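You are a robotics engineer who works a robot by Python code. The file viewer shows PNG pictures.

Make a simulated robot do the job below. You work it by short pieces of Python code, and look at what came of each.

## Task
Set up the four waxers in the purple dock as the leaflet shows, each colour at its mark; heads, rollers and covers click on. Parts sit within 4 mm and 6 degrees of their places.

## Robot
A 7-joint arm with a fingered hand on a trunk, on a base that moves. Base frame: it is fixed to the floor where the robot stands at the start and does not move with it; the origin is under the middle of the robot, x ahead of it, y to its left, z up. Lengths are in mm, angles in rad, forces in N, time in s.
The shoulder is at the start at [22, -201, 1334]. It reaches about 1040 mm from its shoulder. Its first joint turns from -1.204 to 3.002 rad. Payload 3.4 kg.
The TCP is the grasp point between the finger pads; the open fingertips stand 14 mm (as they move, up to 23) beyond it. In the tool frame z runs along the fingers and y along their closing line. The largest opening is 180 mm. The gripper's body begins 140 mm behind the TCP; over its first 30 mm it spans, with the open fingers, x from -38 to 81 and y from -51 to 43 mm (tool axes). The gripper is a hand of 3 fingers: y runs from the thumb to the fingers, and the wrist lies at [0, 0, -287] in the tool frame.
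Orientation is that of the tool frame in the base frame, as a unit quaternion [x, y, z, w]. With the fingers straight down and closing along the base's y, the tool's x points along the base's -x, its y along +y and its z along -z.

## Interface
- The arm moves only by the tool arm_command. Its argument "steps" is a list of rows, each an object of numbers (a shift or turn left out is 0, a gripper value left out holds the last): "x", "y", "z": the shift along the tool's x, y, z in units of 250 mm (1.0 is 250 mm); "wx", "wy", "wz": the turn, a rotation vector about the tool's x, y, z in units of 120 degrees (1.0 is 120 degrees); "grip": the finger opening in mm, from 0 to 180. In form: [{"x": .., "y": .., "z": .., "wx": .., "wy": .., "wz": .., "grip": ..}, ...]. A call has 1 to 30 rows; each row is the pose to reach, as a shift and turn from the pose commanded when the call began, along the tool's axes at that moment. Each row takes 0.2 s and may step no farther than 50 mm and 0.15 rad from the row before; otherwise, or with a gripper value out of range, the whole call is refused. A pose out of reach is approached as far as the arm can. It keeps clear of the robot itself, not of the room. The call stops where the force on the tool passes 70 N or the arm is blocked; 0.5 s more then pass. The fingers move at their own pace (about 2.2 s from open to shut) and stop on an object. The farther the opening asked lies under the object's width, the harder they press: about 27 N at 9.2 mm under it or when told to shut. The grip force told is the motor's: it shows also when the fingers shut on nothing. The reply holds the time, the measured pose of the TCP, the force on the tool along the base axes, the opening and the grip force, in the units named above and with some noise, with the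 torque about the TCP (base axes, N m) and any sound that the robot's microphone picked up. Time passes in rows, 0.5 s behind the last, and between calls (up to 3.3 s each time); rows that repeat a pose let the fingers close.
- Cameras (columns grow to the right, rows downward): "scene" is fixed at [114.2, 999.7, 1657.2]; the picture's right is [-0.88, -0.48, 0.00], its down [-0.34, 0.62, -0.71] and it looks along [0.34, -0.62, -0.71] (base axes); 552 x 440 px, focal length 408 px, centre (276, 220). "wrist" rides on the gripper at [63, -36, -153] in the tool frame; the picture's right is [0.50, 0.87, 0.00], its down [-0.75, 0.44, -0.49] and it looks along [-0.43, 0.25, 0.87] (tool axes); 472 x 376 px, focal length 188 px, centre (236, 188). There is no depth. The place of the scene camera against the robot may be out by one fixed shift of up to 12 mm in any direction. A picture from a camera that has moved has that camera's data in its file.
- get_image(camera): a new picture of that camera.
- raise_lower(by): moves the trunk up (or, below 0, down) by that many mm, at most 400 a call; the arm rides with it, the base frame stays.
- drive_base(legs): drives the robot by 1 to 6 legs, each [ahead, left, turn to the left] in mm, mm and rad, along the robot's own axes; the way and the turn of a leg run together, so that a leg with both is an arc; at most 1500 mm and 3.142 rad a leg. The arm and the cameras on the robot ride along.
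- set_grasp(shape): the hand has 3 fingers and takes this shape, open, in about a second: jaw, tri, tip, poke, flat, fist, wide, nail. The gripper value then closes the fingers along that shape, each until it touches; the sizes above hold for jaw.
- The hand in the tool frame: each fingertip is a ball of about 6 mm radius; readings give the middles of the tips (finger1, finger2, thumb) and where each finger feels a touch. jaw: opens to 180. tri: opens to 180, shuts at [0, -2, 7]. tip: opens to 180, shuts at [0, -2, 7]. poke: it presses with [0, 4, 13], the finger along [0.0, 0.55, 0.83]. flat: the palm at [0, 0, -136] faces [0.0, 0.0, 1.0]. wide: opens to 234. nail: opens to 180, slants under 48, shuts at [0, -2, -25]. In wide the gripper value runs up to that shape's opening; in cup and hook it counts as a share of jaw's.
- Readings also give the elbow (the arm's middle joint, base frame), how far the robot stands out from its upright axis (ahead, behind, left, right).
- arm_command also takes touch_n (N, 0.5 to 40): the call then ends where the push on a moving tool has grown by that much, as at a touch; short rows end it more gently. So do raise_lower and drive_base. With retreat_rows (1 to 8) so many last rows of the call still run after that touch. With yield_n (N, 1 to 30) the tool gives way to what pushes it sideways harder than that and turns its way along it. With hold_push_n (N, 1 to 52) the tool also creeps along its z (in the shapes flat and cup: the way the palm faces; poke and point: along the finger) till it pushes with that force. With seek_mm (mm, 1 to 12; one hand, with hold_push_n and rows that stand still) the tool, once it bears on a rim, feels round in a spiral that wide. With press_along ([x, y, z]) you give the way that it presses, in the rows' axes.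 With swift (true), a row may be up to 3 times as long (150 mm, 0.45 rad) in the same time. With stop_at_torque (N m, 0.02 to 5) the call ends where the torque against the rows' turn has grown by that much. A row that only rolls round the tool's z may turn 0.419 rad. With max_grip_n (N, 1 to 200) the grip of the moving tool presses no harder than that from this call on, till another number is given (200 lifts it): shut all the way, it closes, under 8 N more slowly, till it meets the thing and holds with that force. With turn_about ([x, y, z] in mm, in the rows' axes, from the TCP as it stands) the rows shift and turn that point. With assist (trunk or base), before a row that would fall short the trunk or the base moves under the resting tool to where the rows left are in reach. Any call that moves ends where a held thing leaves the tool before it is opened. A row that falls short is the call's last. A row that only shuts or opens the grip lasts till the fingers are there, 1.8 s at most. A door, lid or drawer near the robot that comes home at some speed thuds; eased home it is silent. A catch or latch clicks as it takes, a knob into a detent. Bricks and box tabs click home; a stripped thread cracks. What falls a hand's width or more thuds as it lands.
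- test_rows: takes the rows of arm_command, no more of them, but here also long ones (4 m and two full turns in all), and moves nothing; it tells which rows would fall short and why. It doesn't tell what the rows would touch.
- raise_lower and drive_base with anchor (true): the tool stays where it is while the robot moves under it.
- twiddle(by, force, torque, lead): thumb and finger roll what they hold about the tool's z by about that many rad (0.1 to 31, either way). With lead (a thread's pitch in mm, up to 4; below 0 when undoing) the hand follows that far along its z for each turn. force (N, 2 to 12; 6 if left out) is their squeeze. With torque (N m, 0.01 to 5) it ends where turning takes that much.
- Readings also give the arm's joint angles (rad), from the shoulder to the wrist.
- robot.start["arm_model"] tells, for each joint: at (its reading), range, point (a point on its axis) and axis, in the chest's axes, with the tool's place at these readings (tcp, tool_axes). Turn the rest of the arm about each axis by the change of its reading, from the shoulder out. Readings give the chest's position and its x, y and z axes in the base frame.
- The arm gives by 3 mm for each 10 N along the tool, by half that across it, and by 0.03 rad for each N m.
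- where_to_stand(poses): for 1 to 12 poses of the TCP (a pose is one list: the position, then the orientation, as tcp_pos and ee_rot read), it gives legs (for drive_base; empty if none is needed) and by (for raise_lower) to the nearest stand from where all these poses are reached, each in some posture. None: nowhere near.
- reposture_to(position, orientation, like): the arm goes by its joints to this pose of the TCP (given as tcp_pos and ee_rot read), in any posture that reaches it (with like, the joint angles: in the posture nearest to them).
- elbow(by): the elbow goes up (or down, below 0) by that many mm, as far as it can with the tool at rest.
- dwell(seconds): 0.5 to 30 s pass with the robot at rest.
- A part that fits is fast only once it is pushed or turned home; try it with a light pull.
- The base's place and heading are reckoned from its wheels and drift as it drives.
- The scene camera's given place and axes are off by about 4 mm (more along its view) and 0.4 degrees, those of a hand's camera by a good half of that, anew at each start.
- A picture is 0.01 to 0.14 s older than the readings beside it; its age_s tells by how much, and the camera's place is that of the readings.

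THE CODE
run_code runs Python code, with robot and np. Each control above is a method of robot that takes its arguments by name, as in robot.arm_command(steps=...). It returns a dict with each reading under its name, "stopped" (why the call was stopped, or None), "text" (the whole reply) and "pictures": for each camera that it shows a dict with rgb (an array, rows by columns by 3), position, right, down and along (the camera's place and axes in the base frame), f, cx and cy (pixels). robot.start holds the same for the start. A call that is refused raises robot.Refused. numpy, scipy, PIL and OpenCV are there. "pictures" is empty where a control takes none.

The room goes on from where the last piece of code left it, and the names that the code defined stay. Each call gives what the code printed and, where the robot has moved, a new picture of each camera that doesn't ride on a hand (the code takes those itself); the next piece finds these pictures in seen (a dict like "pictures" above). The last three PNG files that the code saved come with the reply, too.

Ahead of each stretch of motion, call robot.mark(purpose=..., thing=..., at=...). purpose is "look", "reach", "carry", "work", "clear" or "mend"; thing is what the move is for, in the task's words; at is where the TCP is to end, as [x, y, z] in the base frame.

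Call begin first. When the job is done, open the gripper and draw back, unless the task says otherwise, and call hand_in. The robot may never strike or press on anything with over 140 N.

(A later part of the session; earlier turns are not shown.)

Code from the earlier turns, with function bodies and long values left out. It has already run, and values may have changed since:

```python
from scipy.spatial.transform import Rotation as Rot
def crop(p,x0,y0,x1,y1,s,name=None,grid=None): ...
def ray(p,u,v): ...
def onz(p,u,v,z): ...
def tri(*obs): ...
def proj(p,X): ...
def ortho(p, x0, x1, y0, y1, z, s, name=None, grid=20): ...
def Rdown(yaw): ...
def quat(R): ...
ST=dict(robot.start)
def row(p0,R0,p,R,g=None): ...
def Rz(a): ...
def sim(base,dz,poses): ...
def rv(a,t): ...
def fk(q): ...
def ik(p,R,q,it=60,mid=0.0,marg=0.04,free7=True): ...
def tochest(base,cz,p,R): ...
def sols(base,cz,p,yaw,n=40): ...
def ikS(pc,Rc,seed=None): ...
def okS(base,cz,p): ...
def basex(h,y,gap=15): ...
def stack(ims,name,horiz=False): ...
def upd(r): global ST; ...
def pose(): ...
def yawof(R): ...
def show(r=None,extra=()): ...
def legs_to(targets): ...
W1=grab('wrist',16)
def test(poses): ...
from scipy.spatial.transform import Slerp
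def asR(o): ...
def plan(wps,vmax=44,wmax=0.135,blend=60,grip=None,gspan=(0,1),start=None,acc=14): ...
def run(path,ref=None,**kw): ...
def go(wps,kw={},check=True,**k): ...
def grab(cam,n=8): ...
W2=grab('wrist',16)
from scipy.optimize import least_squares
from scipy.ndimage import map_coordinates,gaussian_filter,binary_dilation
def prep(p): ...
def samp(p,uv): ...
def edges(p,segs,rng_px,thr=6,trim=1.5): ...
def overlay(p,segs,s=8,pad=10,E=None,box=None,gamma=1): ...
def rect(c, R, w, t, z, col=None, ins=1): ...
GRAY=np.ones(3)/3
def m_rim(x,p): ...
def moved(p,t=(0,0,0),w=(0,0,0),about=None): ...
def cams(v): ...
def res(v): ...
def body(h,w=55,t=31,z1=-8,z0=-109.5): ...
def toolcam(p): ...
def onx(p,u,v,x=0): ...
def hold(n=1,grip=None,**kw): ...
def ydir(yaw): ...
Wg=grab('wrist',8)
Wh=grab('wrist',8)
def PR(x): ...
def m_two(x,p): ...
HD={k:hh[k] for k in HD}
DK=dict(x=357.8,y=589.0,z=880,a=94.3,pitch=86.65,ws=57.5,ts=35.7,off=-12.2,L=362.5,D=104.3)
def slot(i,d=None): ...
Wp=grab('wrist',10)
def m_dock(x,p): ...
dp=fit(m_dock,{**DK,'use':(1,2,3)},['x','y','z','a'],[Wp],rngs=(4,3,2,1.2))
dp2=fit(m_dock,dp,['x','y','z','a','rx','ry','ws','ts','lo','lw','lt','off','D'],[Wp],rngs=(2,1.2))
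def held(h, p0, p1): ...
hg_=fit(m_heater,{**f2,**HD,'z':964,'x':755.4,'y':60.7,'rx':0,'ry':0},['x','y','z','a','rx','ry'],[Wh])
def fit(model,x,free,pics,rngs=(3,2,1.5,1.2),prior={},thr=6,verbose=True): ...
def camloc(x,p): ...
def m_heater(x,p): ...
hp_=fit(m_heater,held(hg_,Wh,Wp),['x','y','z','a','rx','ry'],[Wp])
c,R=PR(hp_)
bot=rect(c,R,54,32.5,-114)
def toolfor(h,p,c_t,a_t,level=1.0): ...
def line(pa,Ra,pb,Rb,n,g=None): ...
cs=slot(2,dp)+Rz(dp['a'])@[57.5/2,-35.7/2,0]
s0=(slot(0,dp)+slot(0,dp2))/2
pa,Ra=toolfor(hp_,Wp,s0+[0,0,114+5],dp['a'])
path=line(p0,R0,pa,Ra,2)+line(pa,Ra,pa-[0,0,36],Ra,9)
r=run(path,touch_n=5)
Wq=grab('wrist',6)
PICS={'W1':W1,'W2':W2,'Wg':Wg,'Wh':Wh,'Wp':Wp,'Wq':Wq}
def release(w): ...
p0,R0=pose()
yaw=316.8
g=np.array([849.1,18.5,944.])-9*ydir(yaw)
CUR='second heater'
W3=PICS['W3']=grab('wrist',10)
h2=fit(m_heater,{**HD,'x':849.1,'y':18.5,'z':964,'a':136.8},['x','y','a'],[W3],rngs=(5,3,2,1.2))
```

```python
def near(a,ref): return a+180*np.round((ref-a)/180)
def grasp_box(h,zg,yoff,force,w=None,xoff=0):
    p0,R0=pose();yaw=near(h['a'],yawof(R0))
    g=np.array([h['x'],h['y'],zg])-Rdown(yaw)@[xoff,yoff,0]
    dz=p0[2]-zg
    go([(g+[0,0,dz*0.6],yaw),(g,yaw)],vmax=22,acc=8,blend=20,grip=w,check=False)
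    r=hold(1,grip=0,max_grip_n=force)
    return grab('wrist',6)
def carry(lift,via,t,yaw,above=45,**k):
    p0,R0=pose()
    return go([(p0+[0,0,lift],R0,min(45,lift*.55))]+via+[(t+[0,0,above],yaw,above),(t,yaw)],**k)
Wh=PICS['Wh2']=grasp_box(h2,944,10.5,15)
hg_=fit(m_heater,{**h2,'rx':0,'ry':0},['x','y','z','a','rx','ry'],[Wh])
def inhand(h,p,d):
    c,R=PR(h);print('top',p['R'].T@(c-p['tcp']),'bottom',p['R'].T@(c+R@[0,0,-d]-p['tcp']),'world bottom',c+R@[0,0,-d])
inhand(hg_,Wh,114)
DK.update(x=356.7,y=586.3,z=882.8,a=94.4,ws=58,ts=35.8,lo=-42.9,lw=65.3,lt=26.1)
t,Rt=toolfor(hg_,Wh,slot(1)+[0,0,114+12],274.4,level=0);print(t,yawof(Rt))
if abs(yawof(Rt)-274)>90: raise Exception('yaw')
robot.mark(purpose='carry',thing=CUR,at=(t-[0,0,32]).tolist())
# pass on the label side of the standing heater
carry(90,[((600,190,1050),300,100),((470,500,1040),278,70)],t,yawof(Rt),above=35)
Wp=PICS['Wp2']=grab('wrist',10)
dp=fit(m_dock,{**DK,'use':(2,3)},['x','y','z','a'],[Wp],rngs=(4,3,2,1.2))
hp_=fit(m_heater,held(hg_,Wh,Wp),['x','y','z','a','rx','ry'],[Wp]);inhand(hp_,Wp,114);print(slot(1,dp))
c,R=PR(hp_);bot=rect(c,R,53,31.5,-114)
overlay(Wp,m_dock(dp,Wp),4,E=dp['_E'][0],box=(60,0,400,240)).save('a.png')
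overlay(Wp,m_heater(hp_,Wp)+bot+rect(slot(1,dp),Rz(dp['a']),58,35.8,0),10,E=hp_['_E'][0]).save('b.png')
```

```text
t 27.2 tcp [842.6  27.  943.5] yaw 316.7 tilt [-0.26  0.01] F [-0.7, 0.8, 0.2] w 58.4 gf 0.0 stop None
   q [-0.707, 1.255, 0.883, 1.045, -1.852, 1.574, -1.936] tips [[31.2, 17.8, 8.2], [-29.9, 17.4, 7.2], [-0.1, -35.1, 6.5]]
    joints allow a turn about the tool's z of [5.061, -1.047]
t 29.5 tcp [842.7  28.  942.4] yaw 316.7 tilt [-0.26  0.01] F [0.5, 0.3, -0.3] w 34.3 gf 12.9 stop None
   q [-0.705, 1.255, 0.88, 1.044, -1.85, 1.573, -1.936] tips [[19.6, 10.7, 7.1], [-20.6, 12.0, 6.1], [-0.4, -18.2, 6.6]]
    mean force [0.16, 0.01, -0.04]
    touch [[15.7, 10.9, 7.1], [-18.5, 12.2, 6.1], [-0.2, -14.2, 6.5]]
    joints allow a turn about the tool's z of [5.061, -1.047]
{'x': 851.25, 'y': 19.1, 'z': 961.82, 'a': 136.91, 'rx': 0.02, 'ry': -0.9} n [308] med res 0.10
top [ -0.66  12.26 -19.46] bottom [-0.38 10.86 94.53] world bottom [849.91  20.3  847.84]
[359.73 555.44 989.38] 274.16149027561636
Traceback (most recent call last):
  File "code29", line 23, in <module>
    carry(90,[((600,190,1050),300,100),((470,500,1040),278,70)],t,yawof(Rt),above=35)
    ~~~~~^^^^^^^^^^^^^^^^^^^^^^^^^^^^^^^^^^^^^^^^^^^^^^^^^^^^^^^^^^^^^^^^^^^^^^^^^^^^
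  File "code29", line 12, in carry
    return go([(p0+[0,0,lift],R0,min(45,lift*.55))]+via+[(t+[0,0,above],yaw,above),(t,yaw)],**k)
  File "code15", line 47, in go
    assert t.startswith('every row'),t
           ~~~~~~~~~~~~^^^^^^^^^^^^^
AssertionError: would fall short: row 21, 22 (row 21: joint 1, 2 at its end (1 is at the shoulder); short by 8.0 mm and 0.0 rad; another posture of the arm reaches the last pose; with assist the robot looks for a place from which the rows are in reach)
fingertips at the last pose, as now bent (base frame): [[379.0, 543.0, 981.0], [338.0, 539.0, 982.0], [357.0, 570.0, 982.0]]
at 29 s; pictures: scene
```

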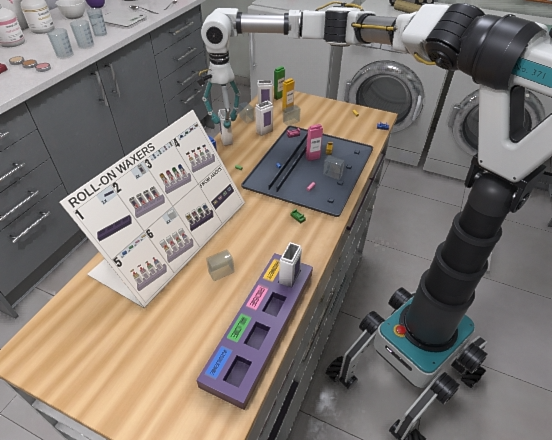

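```python
def chest(): return np.array(ST['chest position']),np.array(ST['chest axes']).T
def fkw(q):
    c,B=chest();p,R,P,A=fk(np.array(q));return c+B@p,B@R,c+P@B.T
print(fkw(ST['joint angles'])[0],pose()[0],chest()[1])
def ikw(p,R,q,**k):
    c,B=chest();return ik(B.T@(np.array(p,float)-c),B.T@R,np.array(q,float),**k)
p0,R0=pose();qa,e,_=ikw(p0+[0,0,110],R0,ST['joint angles']);print(qa,e)
for tgt,yaw in (((470,480,1070),280),((560,280,1070),290),((680,130,1070),300)):
  for s1 in (0.8,1.4):
    qb,e,_=ikw(tgt,Rdown(yaw),[s1,1.2,-s1-.1,1.7,-1.6,1.5,0]);print(tgt,qb,round(e,2))
    for f in (0.2,.4,.6,.8):
        p,R,P=fkw(qa+(qb-qa)*f);print('    ',p.round(0),'tilt %.0f'%np.degrees(np.arccos(-R[2,2])),'elbow',P[3].round(0))
```

```text
[836.2   29.47 948.35] [842.7  28.  942.4] [[ 0.36 -0.93  0.01]
 [ 0.93  0.36  0.  ]
 [-0.01  0.01  1.  ]]
[-0.79  1.32  1.17  1.04 -1.91  1.79 -1.96] 1.1287584945559231e-07
(470, 480, 1070) [ 1.19  0.9  -0.92  1.54 -1.83  1.9  -0.02] 0.0
     [784. 100. 989.] tilt 7 elbow [ 539. -129. 1224.]
     [709. 210. 955.] tilt 13 elbow [ 543.  -78. 1184.]
     [624. 329. 965.] tilt 15 elbow [ 550.   -4. 1170.]
     [ 538.  425. 1010.] tilt 10 elbow [ 556.   78. 1192.]
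(470, 480, 1070) [ 1.54  0.98 -1.44  1.53 -1.6   1.66  0.01] 0.0
     [781. 129. 985.] tilt 8 elbow [ 544. -119. 1226.]
     [697. 261. 958.] tilt 14 elbow [ 552.  -59. 1195.]
     [600. 383. 977.] tilt 16 elbow [ 563.   18. 1198.]
     [ 514.  459. 1023.] tilt 11 elbow [ 570.   91. 1244.]
(560, 280, 1070) [ 0.91  1.53 -0.82  1.85 -1.57  1.67 -0.41] 0.0
     [ 803.  138. 1050.] tilt 2 elbow [ 554. -119. 1269.]
     [ 748.  222. 1059.] tilt 3 elbow [ 565.  -93. 1275.]
     [ 685.  273. 1070.] tilt 3 elbow [ 572.  -76. 1291.]
     [ 622.  290. 1074.] tilt 2 elbow [ 575.  -70. 1309.]
(560, 280, 1070) [ 1.51  1.54 -1.43  1.85 -1.55  1.64 -0.41] 0.0
     [ 798.  155. 1046.] tilt 2 elbow [ 557. -110. 1266.]
     [ 740.  246. 1060.] tilt 3 elbow [ 569.  -78. 1277.]
     [ 679.  291. 1075.] tilt 4 elbow [ 576.  -62. 1299.]
     [ 620.  298. 1079.] tilt 3 elbow [ 577.  -63. 1320.]
(680, 130, 1070) [ 0.75  1.97 -1.01  1.69 -1.3   1.33 -1.12] 0.0
     [ 820.  157. 1068.] tilt 4 elbow [ 563. -107. 1298.]
     [ 784.  226. 1090.] tilt 6 elbow [ 571.  -86. 1338.]
     [ 752.  235. 1102.] tilt 8 elbow [ 566.  -92. 1384.]
     [ 723.  194. 1096.] tilt 6 elbow [ 546. -124. 1420.]
(680, 130, 1070) [ 1.47  1.87 -1.43  1.68 -1.54  1.61 -1.08] 0.0
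     [ 817.  154. 1073.] tilt 3 elbow [ 563. -104. 1289.]
     [ 789.  213. 1110.] tilt 7 elbow [ 571.  -86. 1326.]
     [ 766.  210. 1133.] tilt 10 elbow [ 565. -102. 1362.]
     [ 737.  168. 1121.] tilt 8 elbow [ 547. -143. 1372.]
at 29 s; pictures: none, as the robot has not moved
```

```python
p0,R0=pose()
go([(p0+[0,0,100],R0,50),((560,235,1085),292)])
qa=np.array(ST['joint angles'])
for tgt,yaw in (((470,480,1070),280),((510,380,1080),284),((530,320,1085),288)):
  for s1 in (1.0,1.4):
    qb,e,_=ikw(tgt,Rdown(yaw),[s1,1.2,-s1-.1,1.7,-1.6,1.5,0]);print(tgt,qb,round(e,2))
    for f in (0.2,.4,.6,.8):
        p,R,P=fkw(qa+(qb-qa)*f);print('    ',p.round(0),'tilt %.0f'%np.degrees(np.arccos(-R[2,2])),'elbow',P[3].round(0))
```

```text
t 32.7 tcp [ 560.1  232.4 1084.6] yaw 292.0 tilt [ 0.16 -0.2 ] F [-0.2, -0.7, -1.0] w 34.1 gf 14.9 stop None
   q [-0.656, 1.449, 0.864, 1.953, -1.599, 1.792, -0.461] tips [[19.6, 10.7, 7.1], [-20.6, 12.0, 6.1], [-0.7, -17.5, 3.7]]
    touch [[16.8, 11.9, 7.1], [-16.6, 12.3, 5.9], [-0.4, -12.5, 4.4]]
    joints allow a turn about the tool's z of [3.491, -2.443]
(470, 480, 1070) [ 1.29  0.94 -1.08  1.54 -1.75  1.82 -0.01] 0.0
     [ 555.  249. 1057.] tilt 5 elbow [ 556. -106. 1254.]
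     [ 535.  293. 1029.] tilt 11 elbow [ 557.  -66. 1214.]
     [ 504.  357. 1019.] tilt 13 elbow [ 562.   -1. 1198.]
     [ 476.  424. 1033.] tilt 10 elbow [ 565.   76. 1217.]
(470, 480, 1070) [ 1.54  0.98 -1.44  1.53 -1.6   1.66  0.01] 0.0
     [ 543.  258. 1053.] tilt 7 elbow [ 558. -102. 1255.]
     [ 512.  312. 1026.] tilt 14 elbow [ 561.  -56. 1221.]
     [ 474.  378. 1020.] tilt 16 elbow [ 568.   12. 1216.]
     [ 452.  437. 1034.] tilt 11 elbow [ 572.   84. 1251.]
(510, 380, 1080) [ 1.23  1.22 -1.04  1.74 -1.65  1.79 -0.13] 0.0
     [ 548.  250. 1072.] tilt 3 elbow [ 561. -103. 1275.]
     [ 535.  278. 1059.] tilt 6 elbow [ 565.  -77. 1256.]
     [ 519.  314. 1055.] tilt 7 elbow [ 572.  -40. 1249.]
     [ 508.  350. 1062.] tilt 5 elbow [ 579.    1. 1261.]
(510, 380, 1080) [ 1.54  1.26 -1.43  1.74 -1.56  1.68 -0.13] 0.0
     [ 540.  257. 1069.] tilt 4 elbow [ 562.  -98. 1276.]
     [ 520.  292. 1056.] tilt 7 elbow [ 569.  -68. 1261.]
     [ 501.  329. 1053.] tilt 8 elbow [ 576.  -30. 1264.]
     [ 495.  361. 1061.] tilt 6 elbow [ 583.    8. 1287.]
(530, 320, 1085) [ 1.18  1.4  -1.01  1.84 -1.59  1.75 -0.26] 0.0
     [ 544.  251. 1079.] tilt 2 elbow [ 564. -100. 1288.]
     [ 535.  271. 1074.] tilt 3 elbow [ 568.  -82. 1282.]
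     [ 528.  291. 1073.] tilt 3 elbow [ 574.  -62. 1284.]
     [ 525.  308. 1077.] tilt 2 elbow [ 579.  -43. 1294.]
(530, 320, 1085) [ 1.54  1.42 -1.42  1.84 -1.55  1.68 -0.26] 0.0
     [ 539.  257. 1078.] tilt 2 elbow [ 565.  -96. 1289.]
     [ 526.  280. 1072.] tilt 4 elbow [ 571.  -75. 1286.]
     [ 518.  300. 1072.] tilt 4 elbow [ 576.  -54. 1293.]
     [ 519.  314. 1077.] tilt 2 elbow [ 580.  -38. 1310.]
at 33 s; pictures: scene
```

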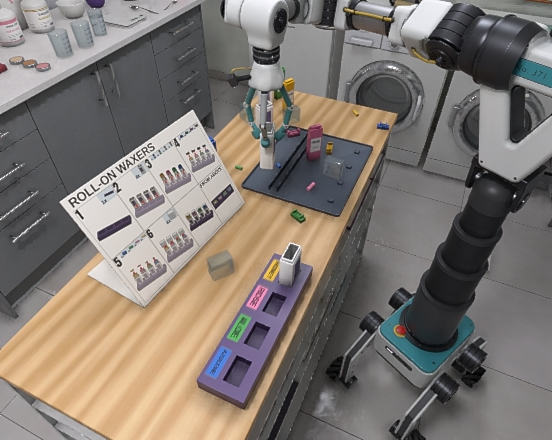

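```python
tgt=(515,365,1085);yaw=285
qb,e,_=ikw(tgt,Rdown(yaw),[1.3,1.2,-1.5,1.7,-1.6,1.5,0]);print(qb,e)
r=upd(robot.reposture_to(position=list(map(float,tgt)),orientation=quat(Rdown(yaw)),like=qb.tolist()));show(r)
yaw=yawof(Rt)
go([((450,530,1060),277,80),(t+[0,0,35],yaw,35),(t,yaw)])
Wp=PICS['Wp2']=grab('wrist',10)
dp=fit(m_dock,{**DK,'use':(2,3)},['x','y','z','a'],[Wp],rngs=(4,3,2,1.2))
hp_=fit(m_heater,held(hg_,Wh,Wp),['x','y','z','a','rx','ry'],[Wp],rngs=(5,4,3,2,1.2));inhand(hp_,Wp,114);print(slot(1,dp))
c,R=PR(hp_);bot=rect(c,R,53,31.5,-114)
overlay(Wp,m_dock(dp,Wp),4,E=dp['_E'][0],box=(60,0,400,240)).save('a.png')
overlay(Wp,m_heater(hp_,Wp)+bot+rect(slot(1,dp),Rz(dp['a']),58,35.8,0),10,E=hp_['_E'][0]).save('b.png')
```

```text
[ 1.51  1.3  -1.39  1.77 -1.56  1.7  -0.16] 6.042778582764814e-08
t 37.9 tcp [ 514.3  365.4 1085.7] yaw 285.2 tilt [0.1  0.13] F [-0.2, 0.6, -1.3] w 32.1 gf 15.5 stop None
   q [1.494, 1.29, -1.349, 1.791, -1.571, 1.716, -0.136] tips [[20.6, 11.8, 6.9], [-20.6, 12.0, 6.1], [-0.1, -16.3, 6.0]]
    touch [[17.5, 12.7, 6.9], [-17.0, 12.4, 6.3], [-0.5, -12.7, 5.1]]
t 40.5 tcp [361.1 555.9 987.5] yaw 274.1 tilt [ 0.01 -0.23] F [-0.4, -0.7, -0.9] w 31.8 gf 15.3 stop None
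   q [1.388, 0.684, -1.405, 1.435, -1.724, 1.599, 0.298] tips [[20.6, 11.8, 6.9], [-20.6, 12.0, 6.1], [-0.1, -16.3, 6.0]]
    touch [[17.2, 12.7, 6.4], [-16.2, 11.6, 5.9], [0.7, -13.1, 6.5]]
    joints allow a turn about the tool's z of [2.618, -3.142]
{'x': 357.28, 'y': 585.5, 'z': 884.12, 'a': 94.57} n [897] med res 0.16
{'x': 362.31, 'y': 542.82, 'z': 1009.97, 'a': 93.82, 'rx': -0.03, 'ry': -0.32} n [288] med res 0.13
top [  0.26  13.22 -22.42] bottom [ 0.33 12.14 91.58] world bottom [362.32 543.45 895.97]
[360.73 542.32 884.12]
at 40 s; pictures: scene, a.png, b.png
```

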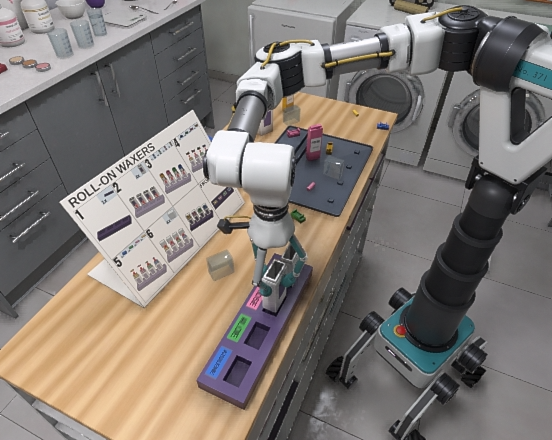

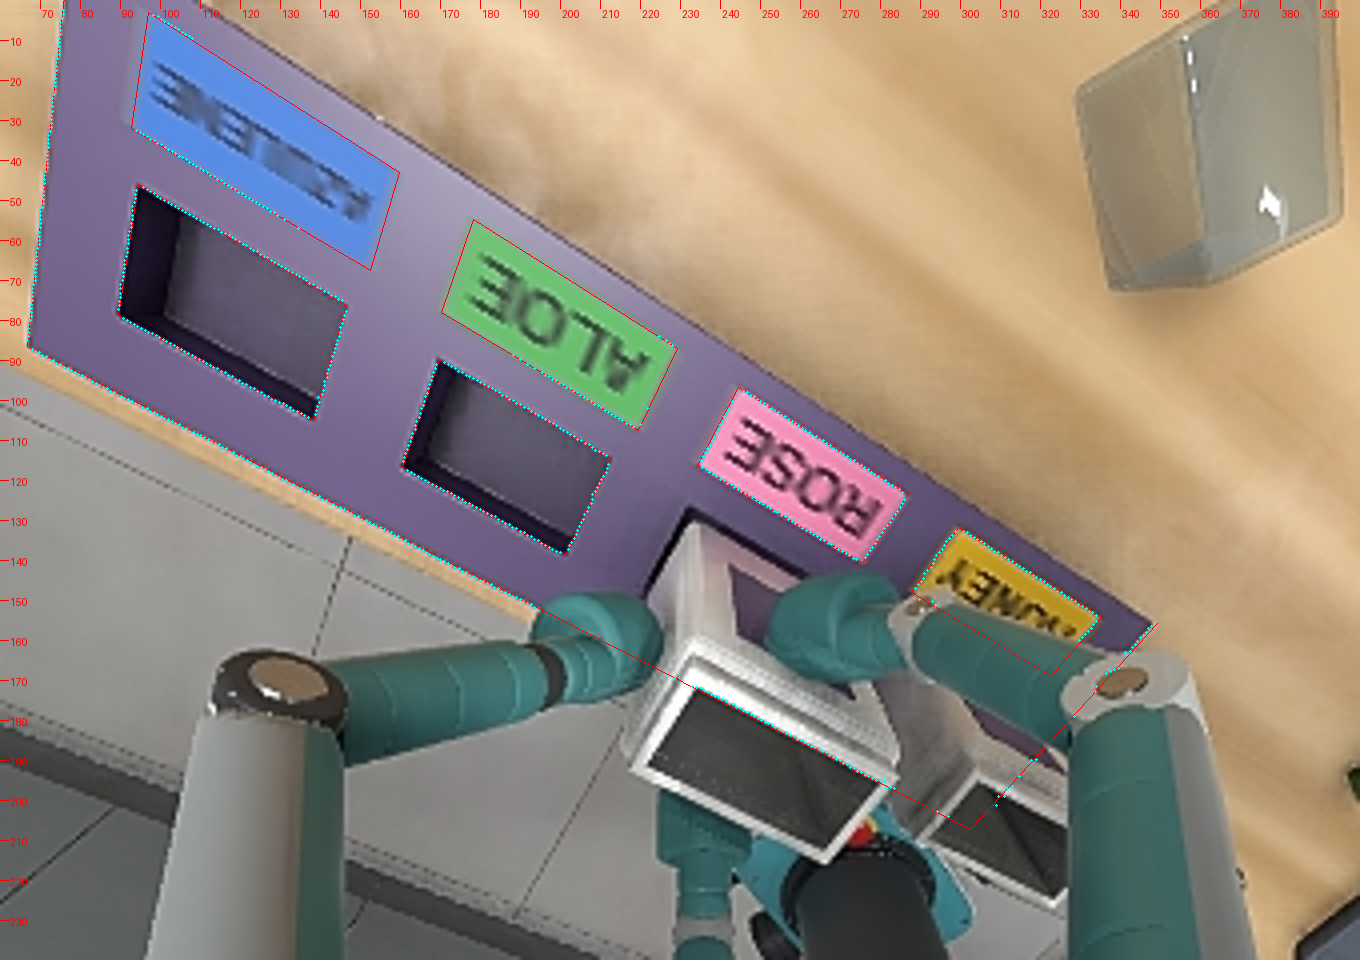

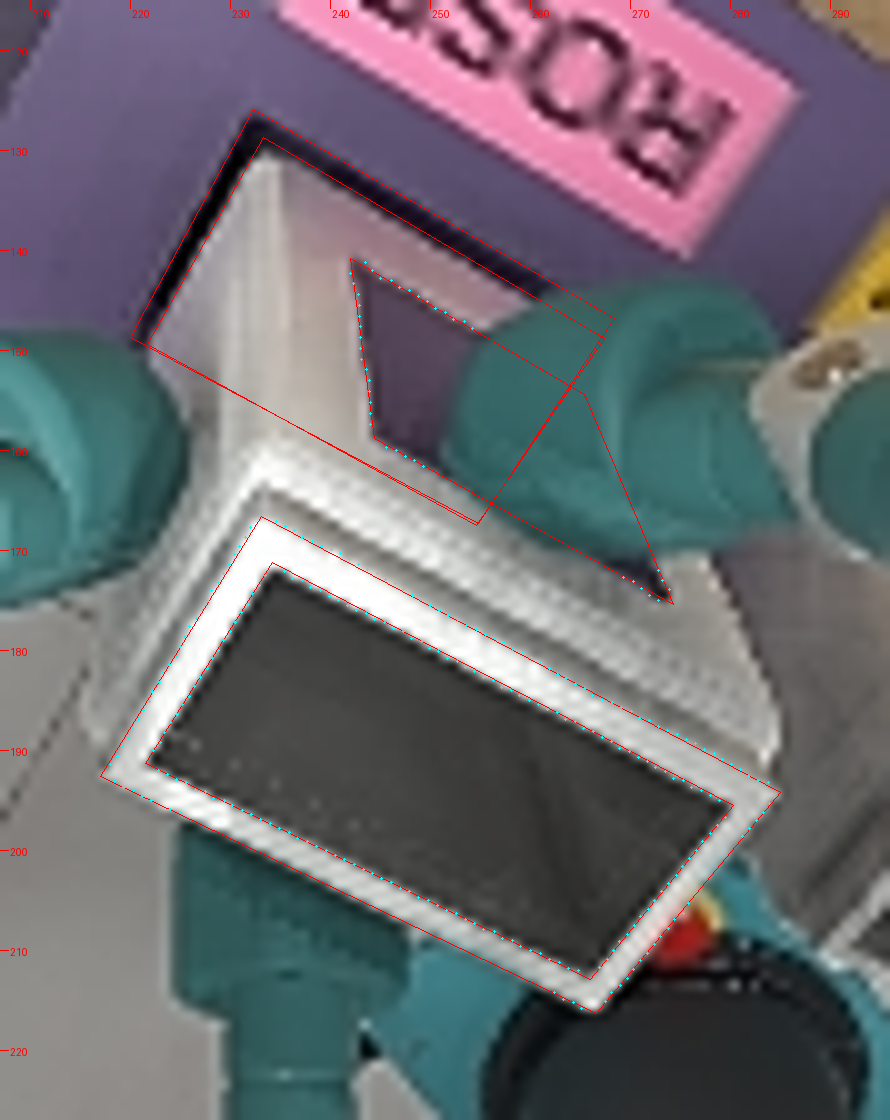

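```python
def insert(h,p,c_t,a_t,depth,level=0.8,touch=5,step=4):
    pa,Ra=toolfor(h,p,c_t,a_t,level);p0,R0=pose();print('shift',pa-p0)
    n=int(np.ceil(depth/step))
    r=run(line(p0,R0,pa,Ra,2)+line(pa,Ra,pa-[0,0,depth],Ra,n),touch_n=touch);print('aim xy',pa[:2]);show(r);return r
r=insert(hp_,Wp,slot(1,dp)+[0,0,114+5],dp['a'],32,step=4.6)
```

```text
shift [-1.75 -0.62 -6.91]
aim xy [359.35 555.28]
t 42.1 tcp [359.  555.6 976.7] yaw 274.6 tilt [-0.11 -0.23] F [-0.4, 0.8, -1.4] w 31.7 gf 15.1 stop stopped in row 6: the force on the tool changed by as much as was asked; the commanded pose now lies on the row's line, as far along as the tool got
   q [1.37, 0.682, -1.41, 1.436, -1.735, 1.581, 0.295] tips [[20.6, 11.8, 6.9], [-20.6, 12.0, 6.1], [-0.1, -16.3, 6.0]]
    touch [[16.9, 11.5, 5.8], [-16.6, 10.7, 6.4], [-0.1, -12.3, 5.5]]
    joints allow a turn about the tool's z of [2.793, -3.142]
    stopped in row 6 the force on the tool changed by as much as was asked; the commanded pose now lies on the row's line, as far along as the tool got
at 42 s; pictures: scene
```

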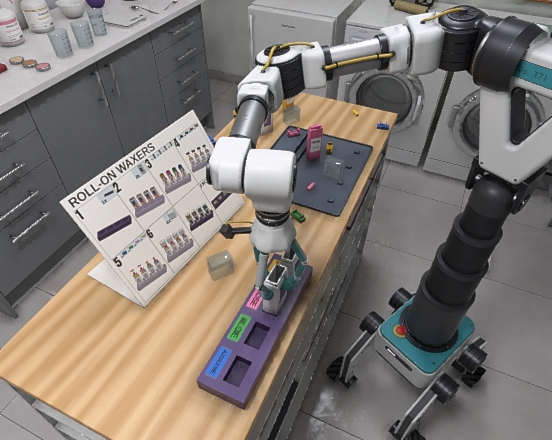

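```python
print(ST['ft_torque'])
Wq=grab('wrist',10);Sq=grab('scene',6)
dq=fit(m_dock,{**dp,'use':(2,3)},['x','y','z','a'],[Wq],rngs=(2,1.2))
hq=fit(m_heater,held(hp_,Wp,Wq),['x','y','z','a','rx','ry'],[Wq]);inhand(hq,Wq,114);print(slot(1,dq))
stack([crop(Wq,212,118,275,165,14,None,10),crop(Sq,250,275,295,325,12,None,10)],'a.png',True)
for uv in [(232.5,126),(260.3,144.5),(220.7,147.5)]: pass
def prof(p,A,B,n_,z,rngmm=(-6,6)):
    # brightness profile across an edge, on the plane z
    ts=np.linspace(0,1,15)[:,None,None];o=np.arange(rngmm[0],rngmm[1],.5)[None,:,None]
    X=A+(B-A)*ts+n_*o;X[...,2]=z
    uv=proj(p,X.reshape(-1,3)).reshape(15,-1,2)
    return o.ravel(),map_coordinates(p['rgb'].mean(-1),[uv[...,1]-.5,uv[...,0]-.5],order=1).mean(0)
s=slot(1,dq);Rd=Rz(dq['a'])
o,v=prof(Wq,s+Rd@[20,-17.9,0],s+Rd@[-5,-17.9,0],Rd@[0,1,0],s[2]);print(np.c_[o,v].T.round(1))
o,v=prof(Wq,s+Rd@[29,-10,0],s+Rd@[29,8,0],Rd@[-1,0,0],s[2]);print(np.c_[o,v].T.round(1))
```

```text
[0.05, -0.03, -0.03]
{'x': 356.53, 'y': 585.07, 'z': 884.75, 'a': 94.42} n [873] med res 0.15
{'x': 358.82, 'y': 540.87, 'z': 998.18, 'a': 94.34, 'rx': -0.9, 'ry': -1.04} n [287] med res 0.13
top [ -1.4   14.76 -21.42] bottom [ 0.65 12.25 92.53] world bottom [360.46 543.07 884.21]
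[359.87 541.88 884.75]
[[ -6.   -5.5  -5.   -4.5  -4.   -3.5  -3.   -2.5  -2.   -1.5  -1.   -0.5   0.    0.5   1.    1.5   2.    2.5   3.    3.5   4.    4.5   5.    5.5]
 [ 93.   92.6  92.1  91.6  91.2  90.9  90.4  89.3  88.8  89.3  88.7  79.9  60.8  38.9  27.   30.5  49.9  74.2  91.6  98.6 100.2 101.9 104.6 107.6]]
[[ -6.   -5.5  -5.   -4.5  -4.   -3.5  -3.   -2.5  -2.   -1.5  -1.   -0.5   0.    0.5   1.    1.5   2.    2.5   3.    3.5   4.    4.5   5.    5.5]
 [ 94.3  93.6  93.   92.4  91.3  89.   86.9  86.7  89.1  90.   81.1  57.   31.9  25.2  48.6  91.1 127.  143.8 146.6 147.5 149.9 153.1 156.2 158.9]]
at 42 s; pictures: a.png
```

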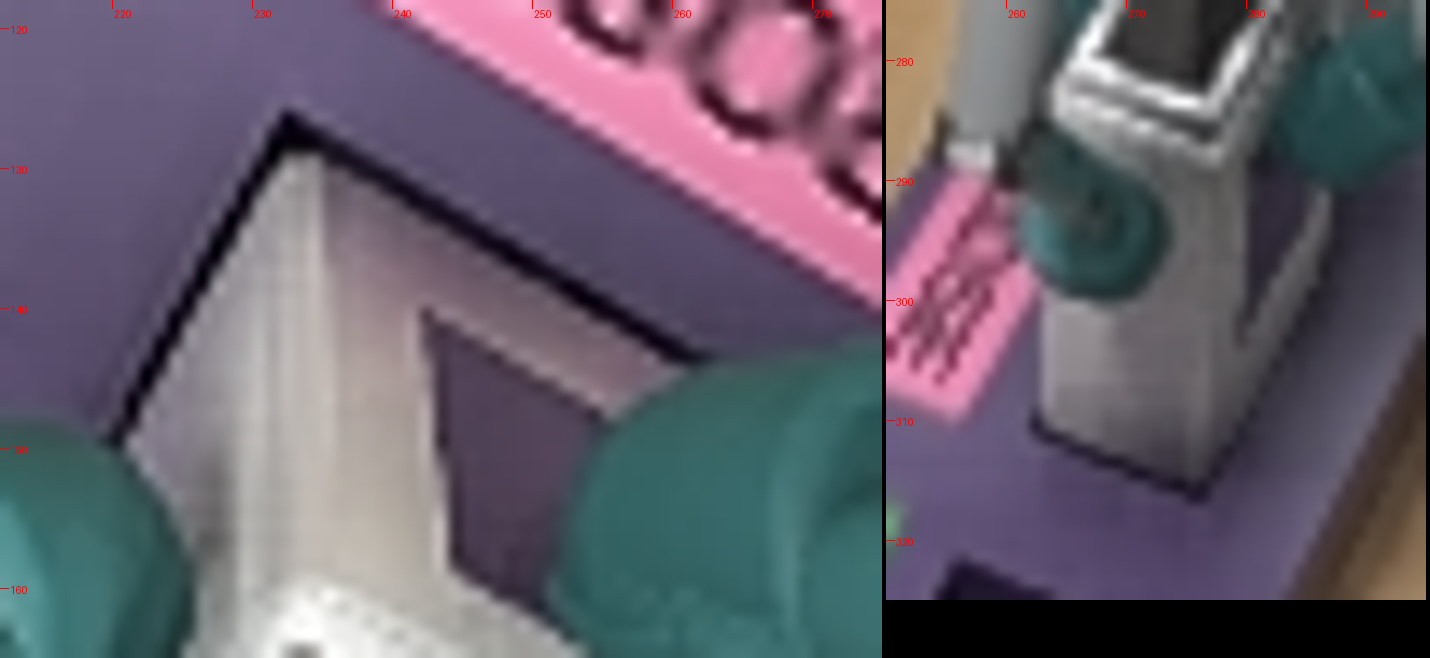

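```python
p0,R0=pose();pa=p0+[0.8,0.8,1.0]
r=run(line(p0,R0,pa,R0,1)+line(pa,R0,pa-[0,0,26],R0,7),touch_n=5);show(r)
Wq=grab('wrist',10);Sq=grab('scene',6)
stack([crop(Wq,212,118,275,165,14,None,10),crop(Sq,250,275,295,325,12,None,10)],'a.png',True)
```

```text
t 44.5 tcp [360.6 556.3 956.9] yaw 274.6 tilt [-0.1  -0.35] F [1.2, 0.9, 0.2] w 31.7 gf 15.3 stop stopped in row 8: the force on the tool changed by as much as was asked; the commanded pose now lies on the row's line, as far along as the tool got
   q [1.344, 0.677, -1.419, 1.421, -1.752, 1.553, 0.284] tips [[20.6, 11.8, 6.9], [-20.6, 12.0, 6.1], [-0.1, -16.3, 6.0]]
    touch [[17.0, 11.4, 6.0], [-16.8, 11.1, 6.0], [-0.6, -12.2, 5.8]]
    joints allow a turn about the tool's z of [2.793, -3.142]
    stopped in row 8 the force on the tool changed by as much as was asked; the commanded pose now lies on the row's line, as far along as the tool got
at 45 s; pictures: scene, a.png
```

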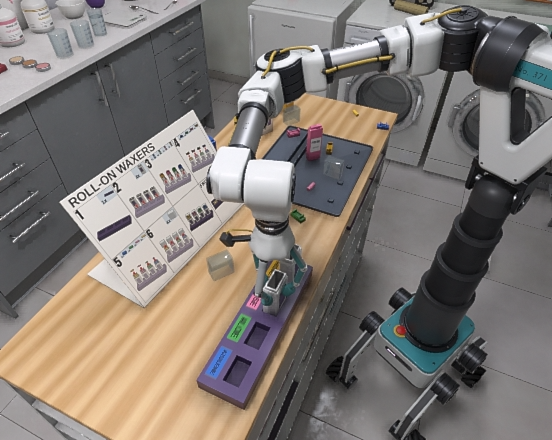

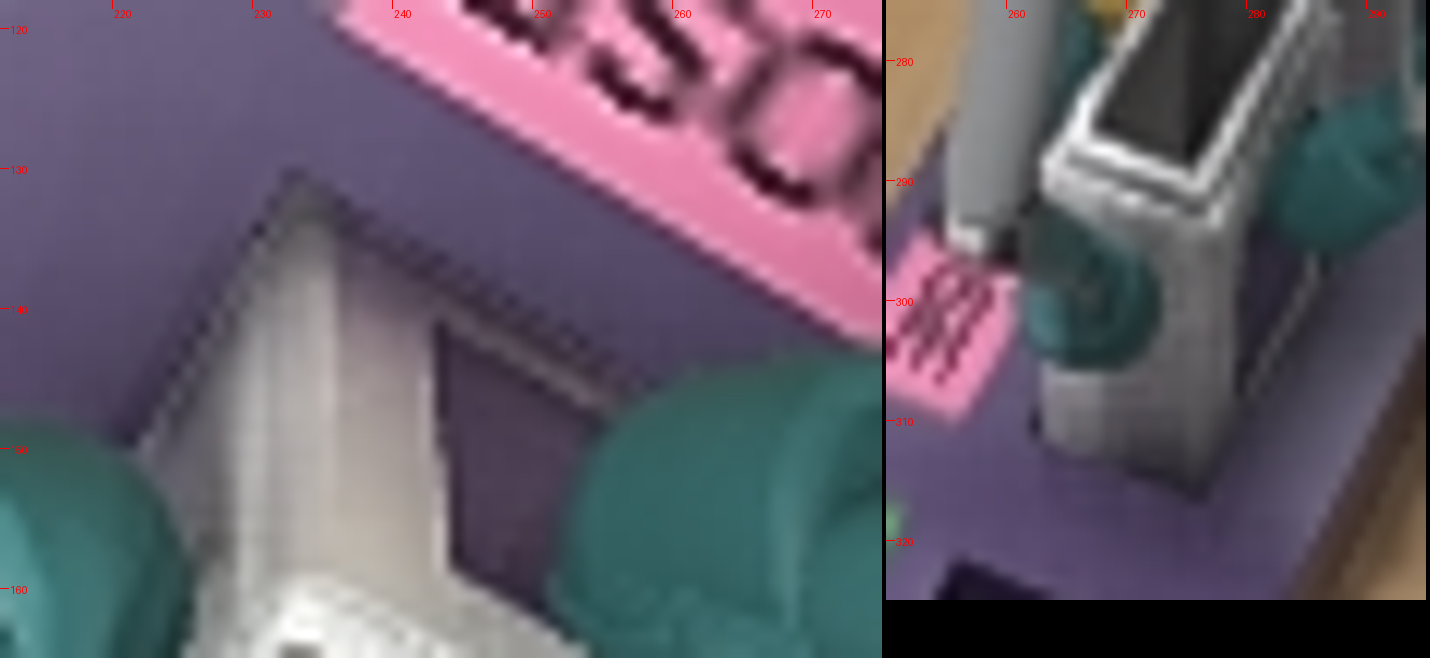

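```python
show(release(56))
h3=fit(m_heater,{**HD,'x':764,'y':-99,'z':963.5,'a':62},['x','y','a'],[W3],rngs=(5,3,2,1.2))
h4=fit(m_heater,{**HD,'x':846,'y':-243,'z':963.5,'a':27},['x','y','a'],[W3],rngs=(5,3,2,1.2))
p0,R0=pose();yaw=near(h3['a'],250)
g=np.array([h3['x'],h3['y'],944.])-10.5*ydir(yaw)
CUR='third heater';robot.mark(purpose='reach',thing=CUR,at=g.tolist())
go([(p0+[0,0,85],R0,45),((600,200,1050),260,120),(g+[0,0,100],yaw,45),(g+[0,0,60],yaw)])
W4=PICS['W4']=grab('wrist',10);crop(W4,0,0,472,376,3,'a.png',20)
h3=fit(m_heater,h3,['x','y','a'],[W4],rngs=(5,3,2,1.2))
hz=fit(m_heater,h3,['x','y','z','a'],[W4],rngs=(2,1.2))
overlay(W4,m_heater(h3,W4),8,E=h3['_E'][0]).save('b.png')
```

```text
t 46.5 tcp [360.9 555.2 955.1] yaw 274.6 tilt [-0.1  -0.35] F [0.2, 0.1, -0.7] w 56.9 gf 0.1 stop None
   q [1.342, 0.679, -1.419, 1.422, -1.752, 1.552, 0.284] tips [[29.2, 16.7, 7.1], [-30.0, 16.5, 7.0], [-0.3, -33.7, 7.2]]
    mean force [0.41, 0.25, 0.36]
    joints allow a turn about the tool's z of [2.793, -3.142]
{'x': 766.76, 'y': -95.59, 'a': 65.84} n [108] med res 0.28
{'x': 847.59, 'y': -235.84, 'a': 35.61} n [170] med res 0.29
t 51.4 tcp [ 772.8  -84.4 1007.8] yaw 246.1 tilt [-0.14 -0.09] F [0.0, 0.3, -0.7] w 56.9 gf 0.1 stop None
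   q [1.41, 2.115, -1.625, 1.361, -1.454, 1.395, -0.717] tips [[29.2, 16.7, 7.1], [-30.0, 16.5, 7.0], [-0.3, -33.7, 7.2]]
    joints allow a turn about the tool's z of [3.84, -2.269]
{'x': 765.51, 'y': -98.82, 'a': 66.1} n [255] med res 0.09
{'x': 765.53, 'y': -98.81, 'z': 963.55, 'a': 66.1} n [255] med res 0.09
at 51 s; pictures: scene, a.png, b.png
```

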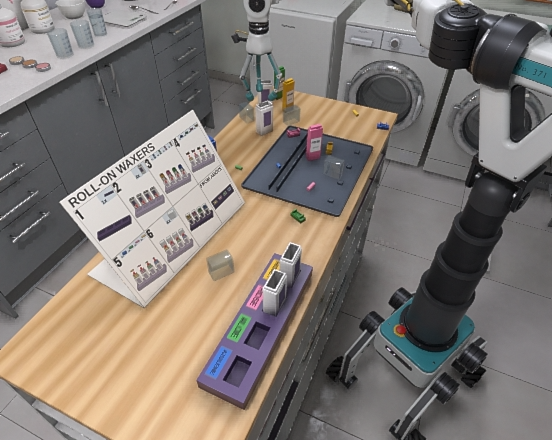

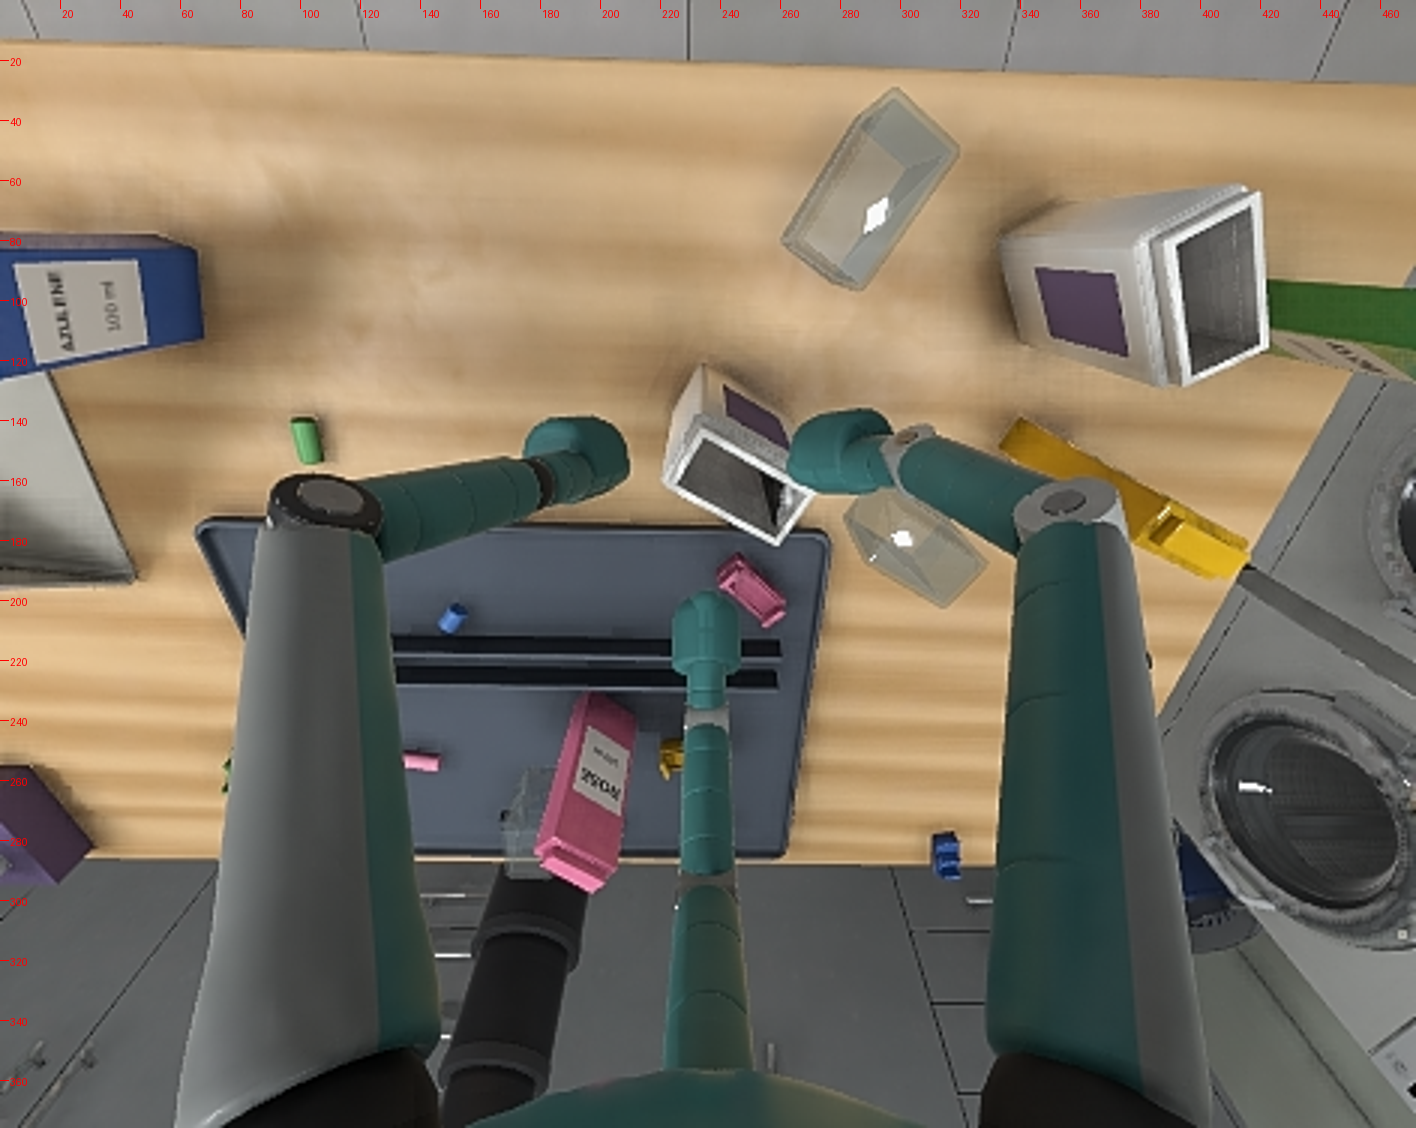

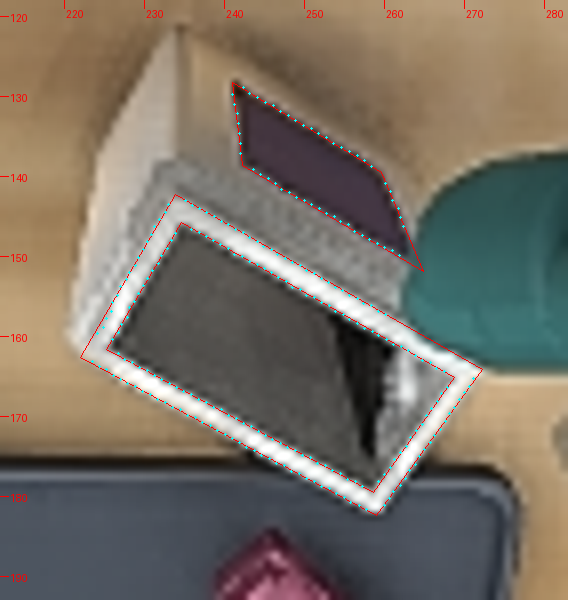

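```python
Wh=PICS['Wh3']=grasp_box(h3,944,11,15)
hg_=fit(m_heater,{**h3,'rx':0,'ry':0},['x','y','z','a','rx','ry'],[Wh],prior={'z':0.3,'rx':0.5,'ry':0.5});inhand(hg_,Wh,114)
DK.update(x=356.9,y=585.3,z=884.3,a=94.45)
t,Rt=toolfor(hg_,Wh,slot(2)+[0,0,114+8],274.4,level=0)
robot.mark(purpose='carry',thing=CUR,at=(t-[0,0,28]).tolist())
carry(85,[((600,200,1045),260,100),((445,590,1040),272,70)],t,yawof(Rt),above=35)
def m_heater_b(x,p):
    o=m_heater(x,p);c,R=PR(x);cl=camloc(x,p)
    b=rect(c,R,55.4,33.2,-114,GRAY,1);vis=[cl[1]>20,cl[0]<-30,cl[1]<-20,cl[0]>30]
    for s,v in zip(b,vis):
        A,B=s[0],s[1];u=(B-A)/np.linalg.norm(B-A)
        for _ in range(3): o.append((A+3*u,B-3*u,s[2]) if v else None)
    return o
def measure_heater(i,use):
    Wp=grab('wrist',12)
    dp=fit(m_dock,{**DK,'use':use},['x','y','z','a'],[Wp],rngs=(4,3,2,1.2))
    h0=held(hg_,Wh,Wp)
    h=fit(m_heater,h0,['x','y','a','rx','ry'],[Wp],rngs=(5,4,3,2,1.2),prior={'rx':1,'ry':1});inhand(h,Wp,114)
    hb=fit(m_heater_b,h,['x','y','a','rx','ry'],[Wp],rngs=(2,1.5,1.2));inhand(hb,Wp,114);print('slot',slot(i,dp))
    overlay(Wp,m_dock(dp,Wp),4,E=dp['_E'][0],box=(60,0,400,240)).save('a.png')
    overlay(Wp,m_heater_b(hb,Wp)+rect(slot(i,dp),Rz(dp['a']),58,35.8,0),10,E=hb['_E'][0]).save('b.png')
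    return Wp,dp,hb
Wp,dp,hp_=measure_heater(2,(3,));PICS['Wp3']=Wp
```

```text
t 53.7 tcp [770.  -90.7 940.1] yaw 246.2 tilt [ 0.34 -0.07] F [-0.2, -0.3, 0.6] w 56.9 gf 0.1 stop None
   q [1.44, 2.093, -1.801, 1.342, -1.426, 1.237, -0.733] tips [[29.2, 16.7, 7.1], [-30.0, 16.5, 7.0], [-0.3, -33.7, 7.2]]
    joints allow a turn about the tool's z of [3.84, -2.269]
t 55.4 tcp [769.9 -90.8 939.9] yaw 246.2 tilt [ 0.34 -0.07] F [0.4, 0.0, -0.4] w 33.8 gf 10.5 stop None
   q [1.44, 2.093, -1.801, 1.342, -1.428, 1.237, -0.731] tips [[21.1, 10.8, 7.2], [-20.1, 11.4, 7.3], [-0.3, -17.6, 6.0]]
    mean force [0.02, 0.1, 0.19]
    touch [[17.0, 12.0, 6.9], [-17.6, 10.9, 6.6], [0.7, -14.8, 5.8]]
    joints allow a turn about the tool's z of [3.84, -2.269]
{'x': 766.88, 'y': -99.3, 'z': 963.22, 'a': 67.38, 'rx': 0.07, 'ry': 0.1} n [246] med res 0.14
top [  0.79   8.96 -23.33] bottom [-0.01  9.3  90.67] world bottom [766.67 -99.42 849.22]
t 61.7 tcp [353.1 640.3 985.8] yaw 273.0 tilt [-0.35  0.11] F [-0.1, 0.4, -2.4] w 32.7 gf 15.2 stop None
   q [1.41, 0.476, -1.396, 1.087, -1.749, 1.581, 0.178] tips [[21.3, 12.6, 7.1], [-20.1, 10.8, 5.4], [-0.3, -16.7, 5.8]]
    touch [[17.3, 12.6, 6.0], [-17.2, 11.3, 6.0], [-0.3, -14.8, 5.7]]
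    joints allow a turn about the tool's z of [2.793, -3.142]
{'x': 356.58, 'y': 584.49, 'z': 882.19, 'a': 94.53} n [632] med res 0.17
{'x': 355.38, 'y': 627.94, 'a': 96.23, 'rx': 0.85, 'ry': 5.39} n [248] med res 0.22
top [  1.5   12.41 -23.34] bottom [ 1.09 23.43 90.12] world bottom [354.86 617.12 895.62]
{'x': 355.37, 'y': 627.99, 'a': 95.72, 'rx': 1.65, 'ry': 4.54} n [322] med res 0.22
top [  1.49  12.37 -23.34] bottom [-0.68 21.79 90.25] world bottom [353.   618.67 895.51]
slot [353.16 627.68 882.19]
at 62 s; pictures: scene, a.png, b.png
```

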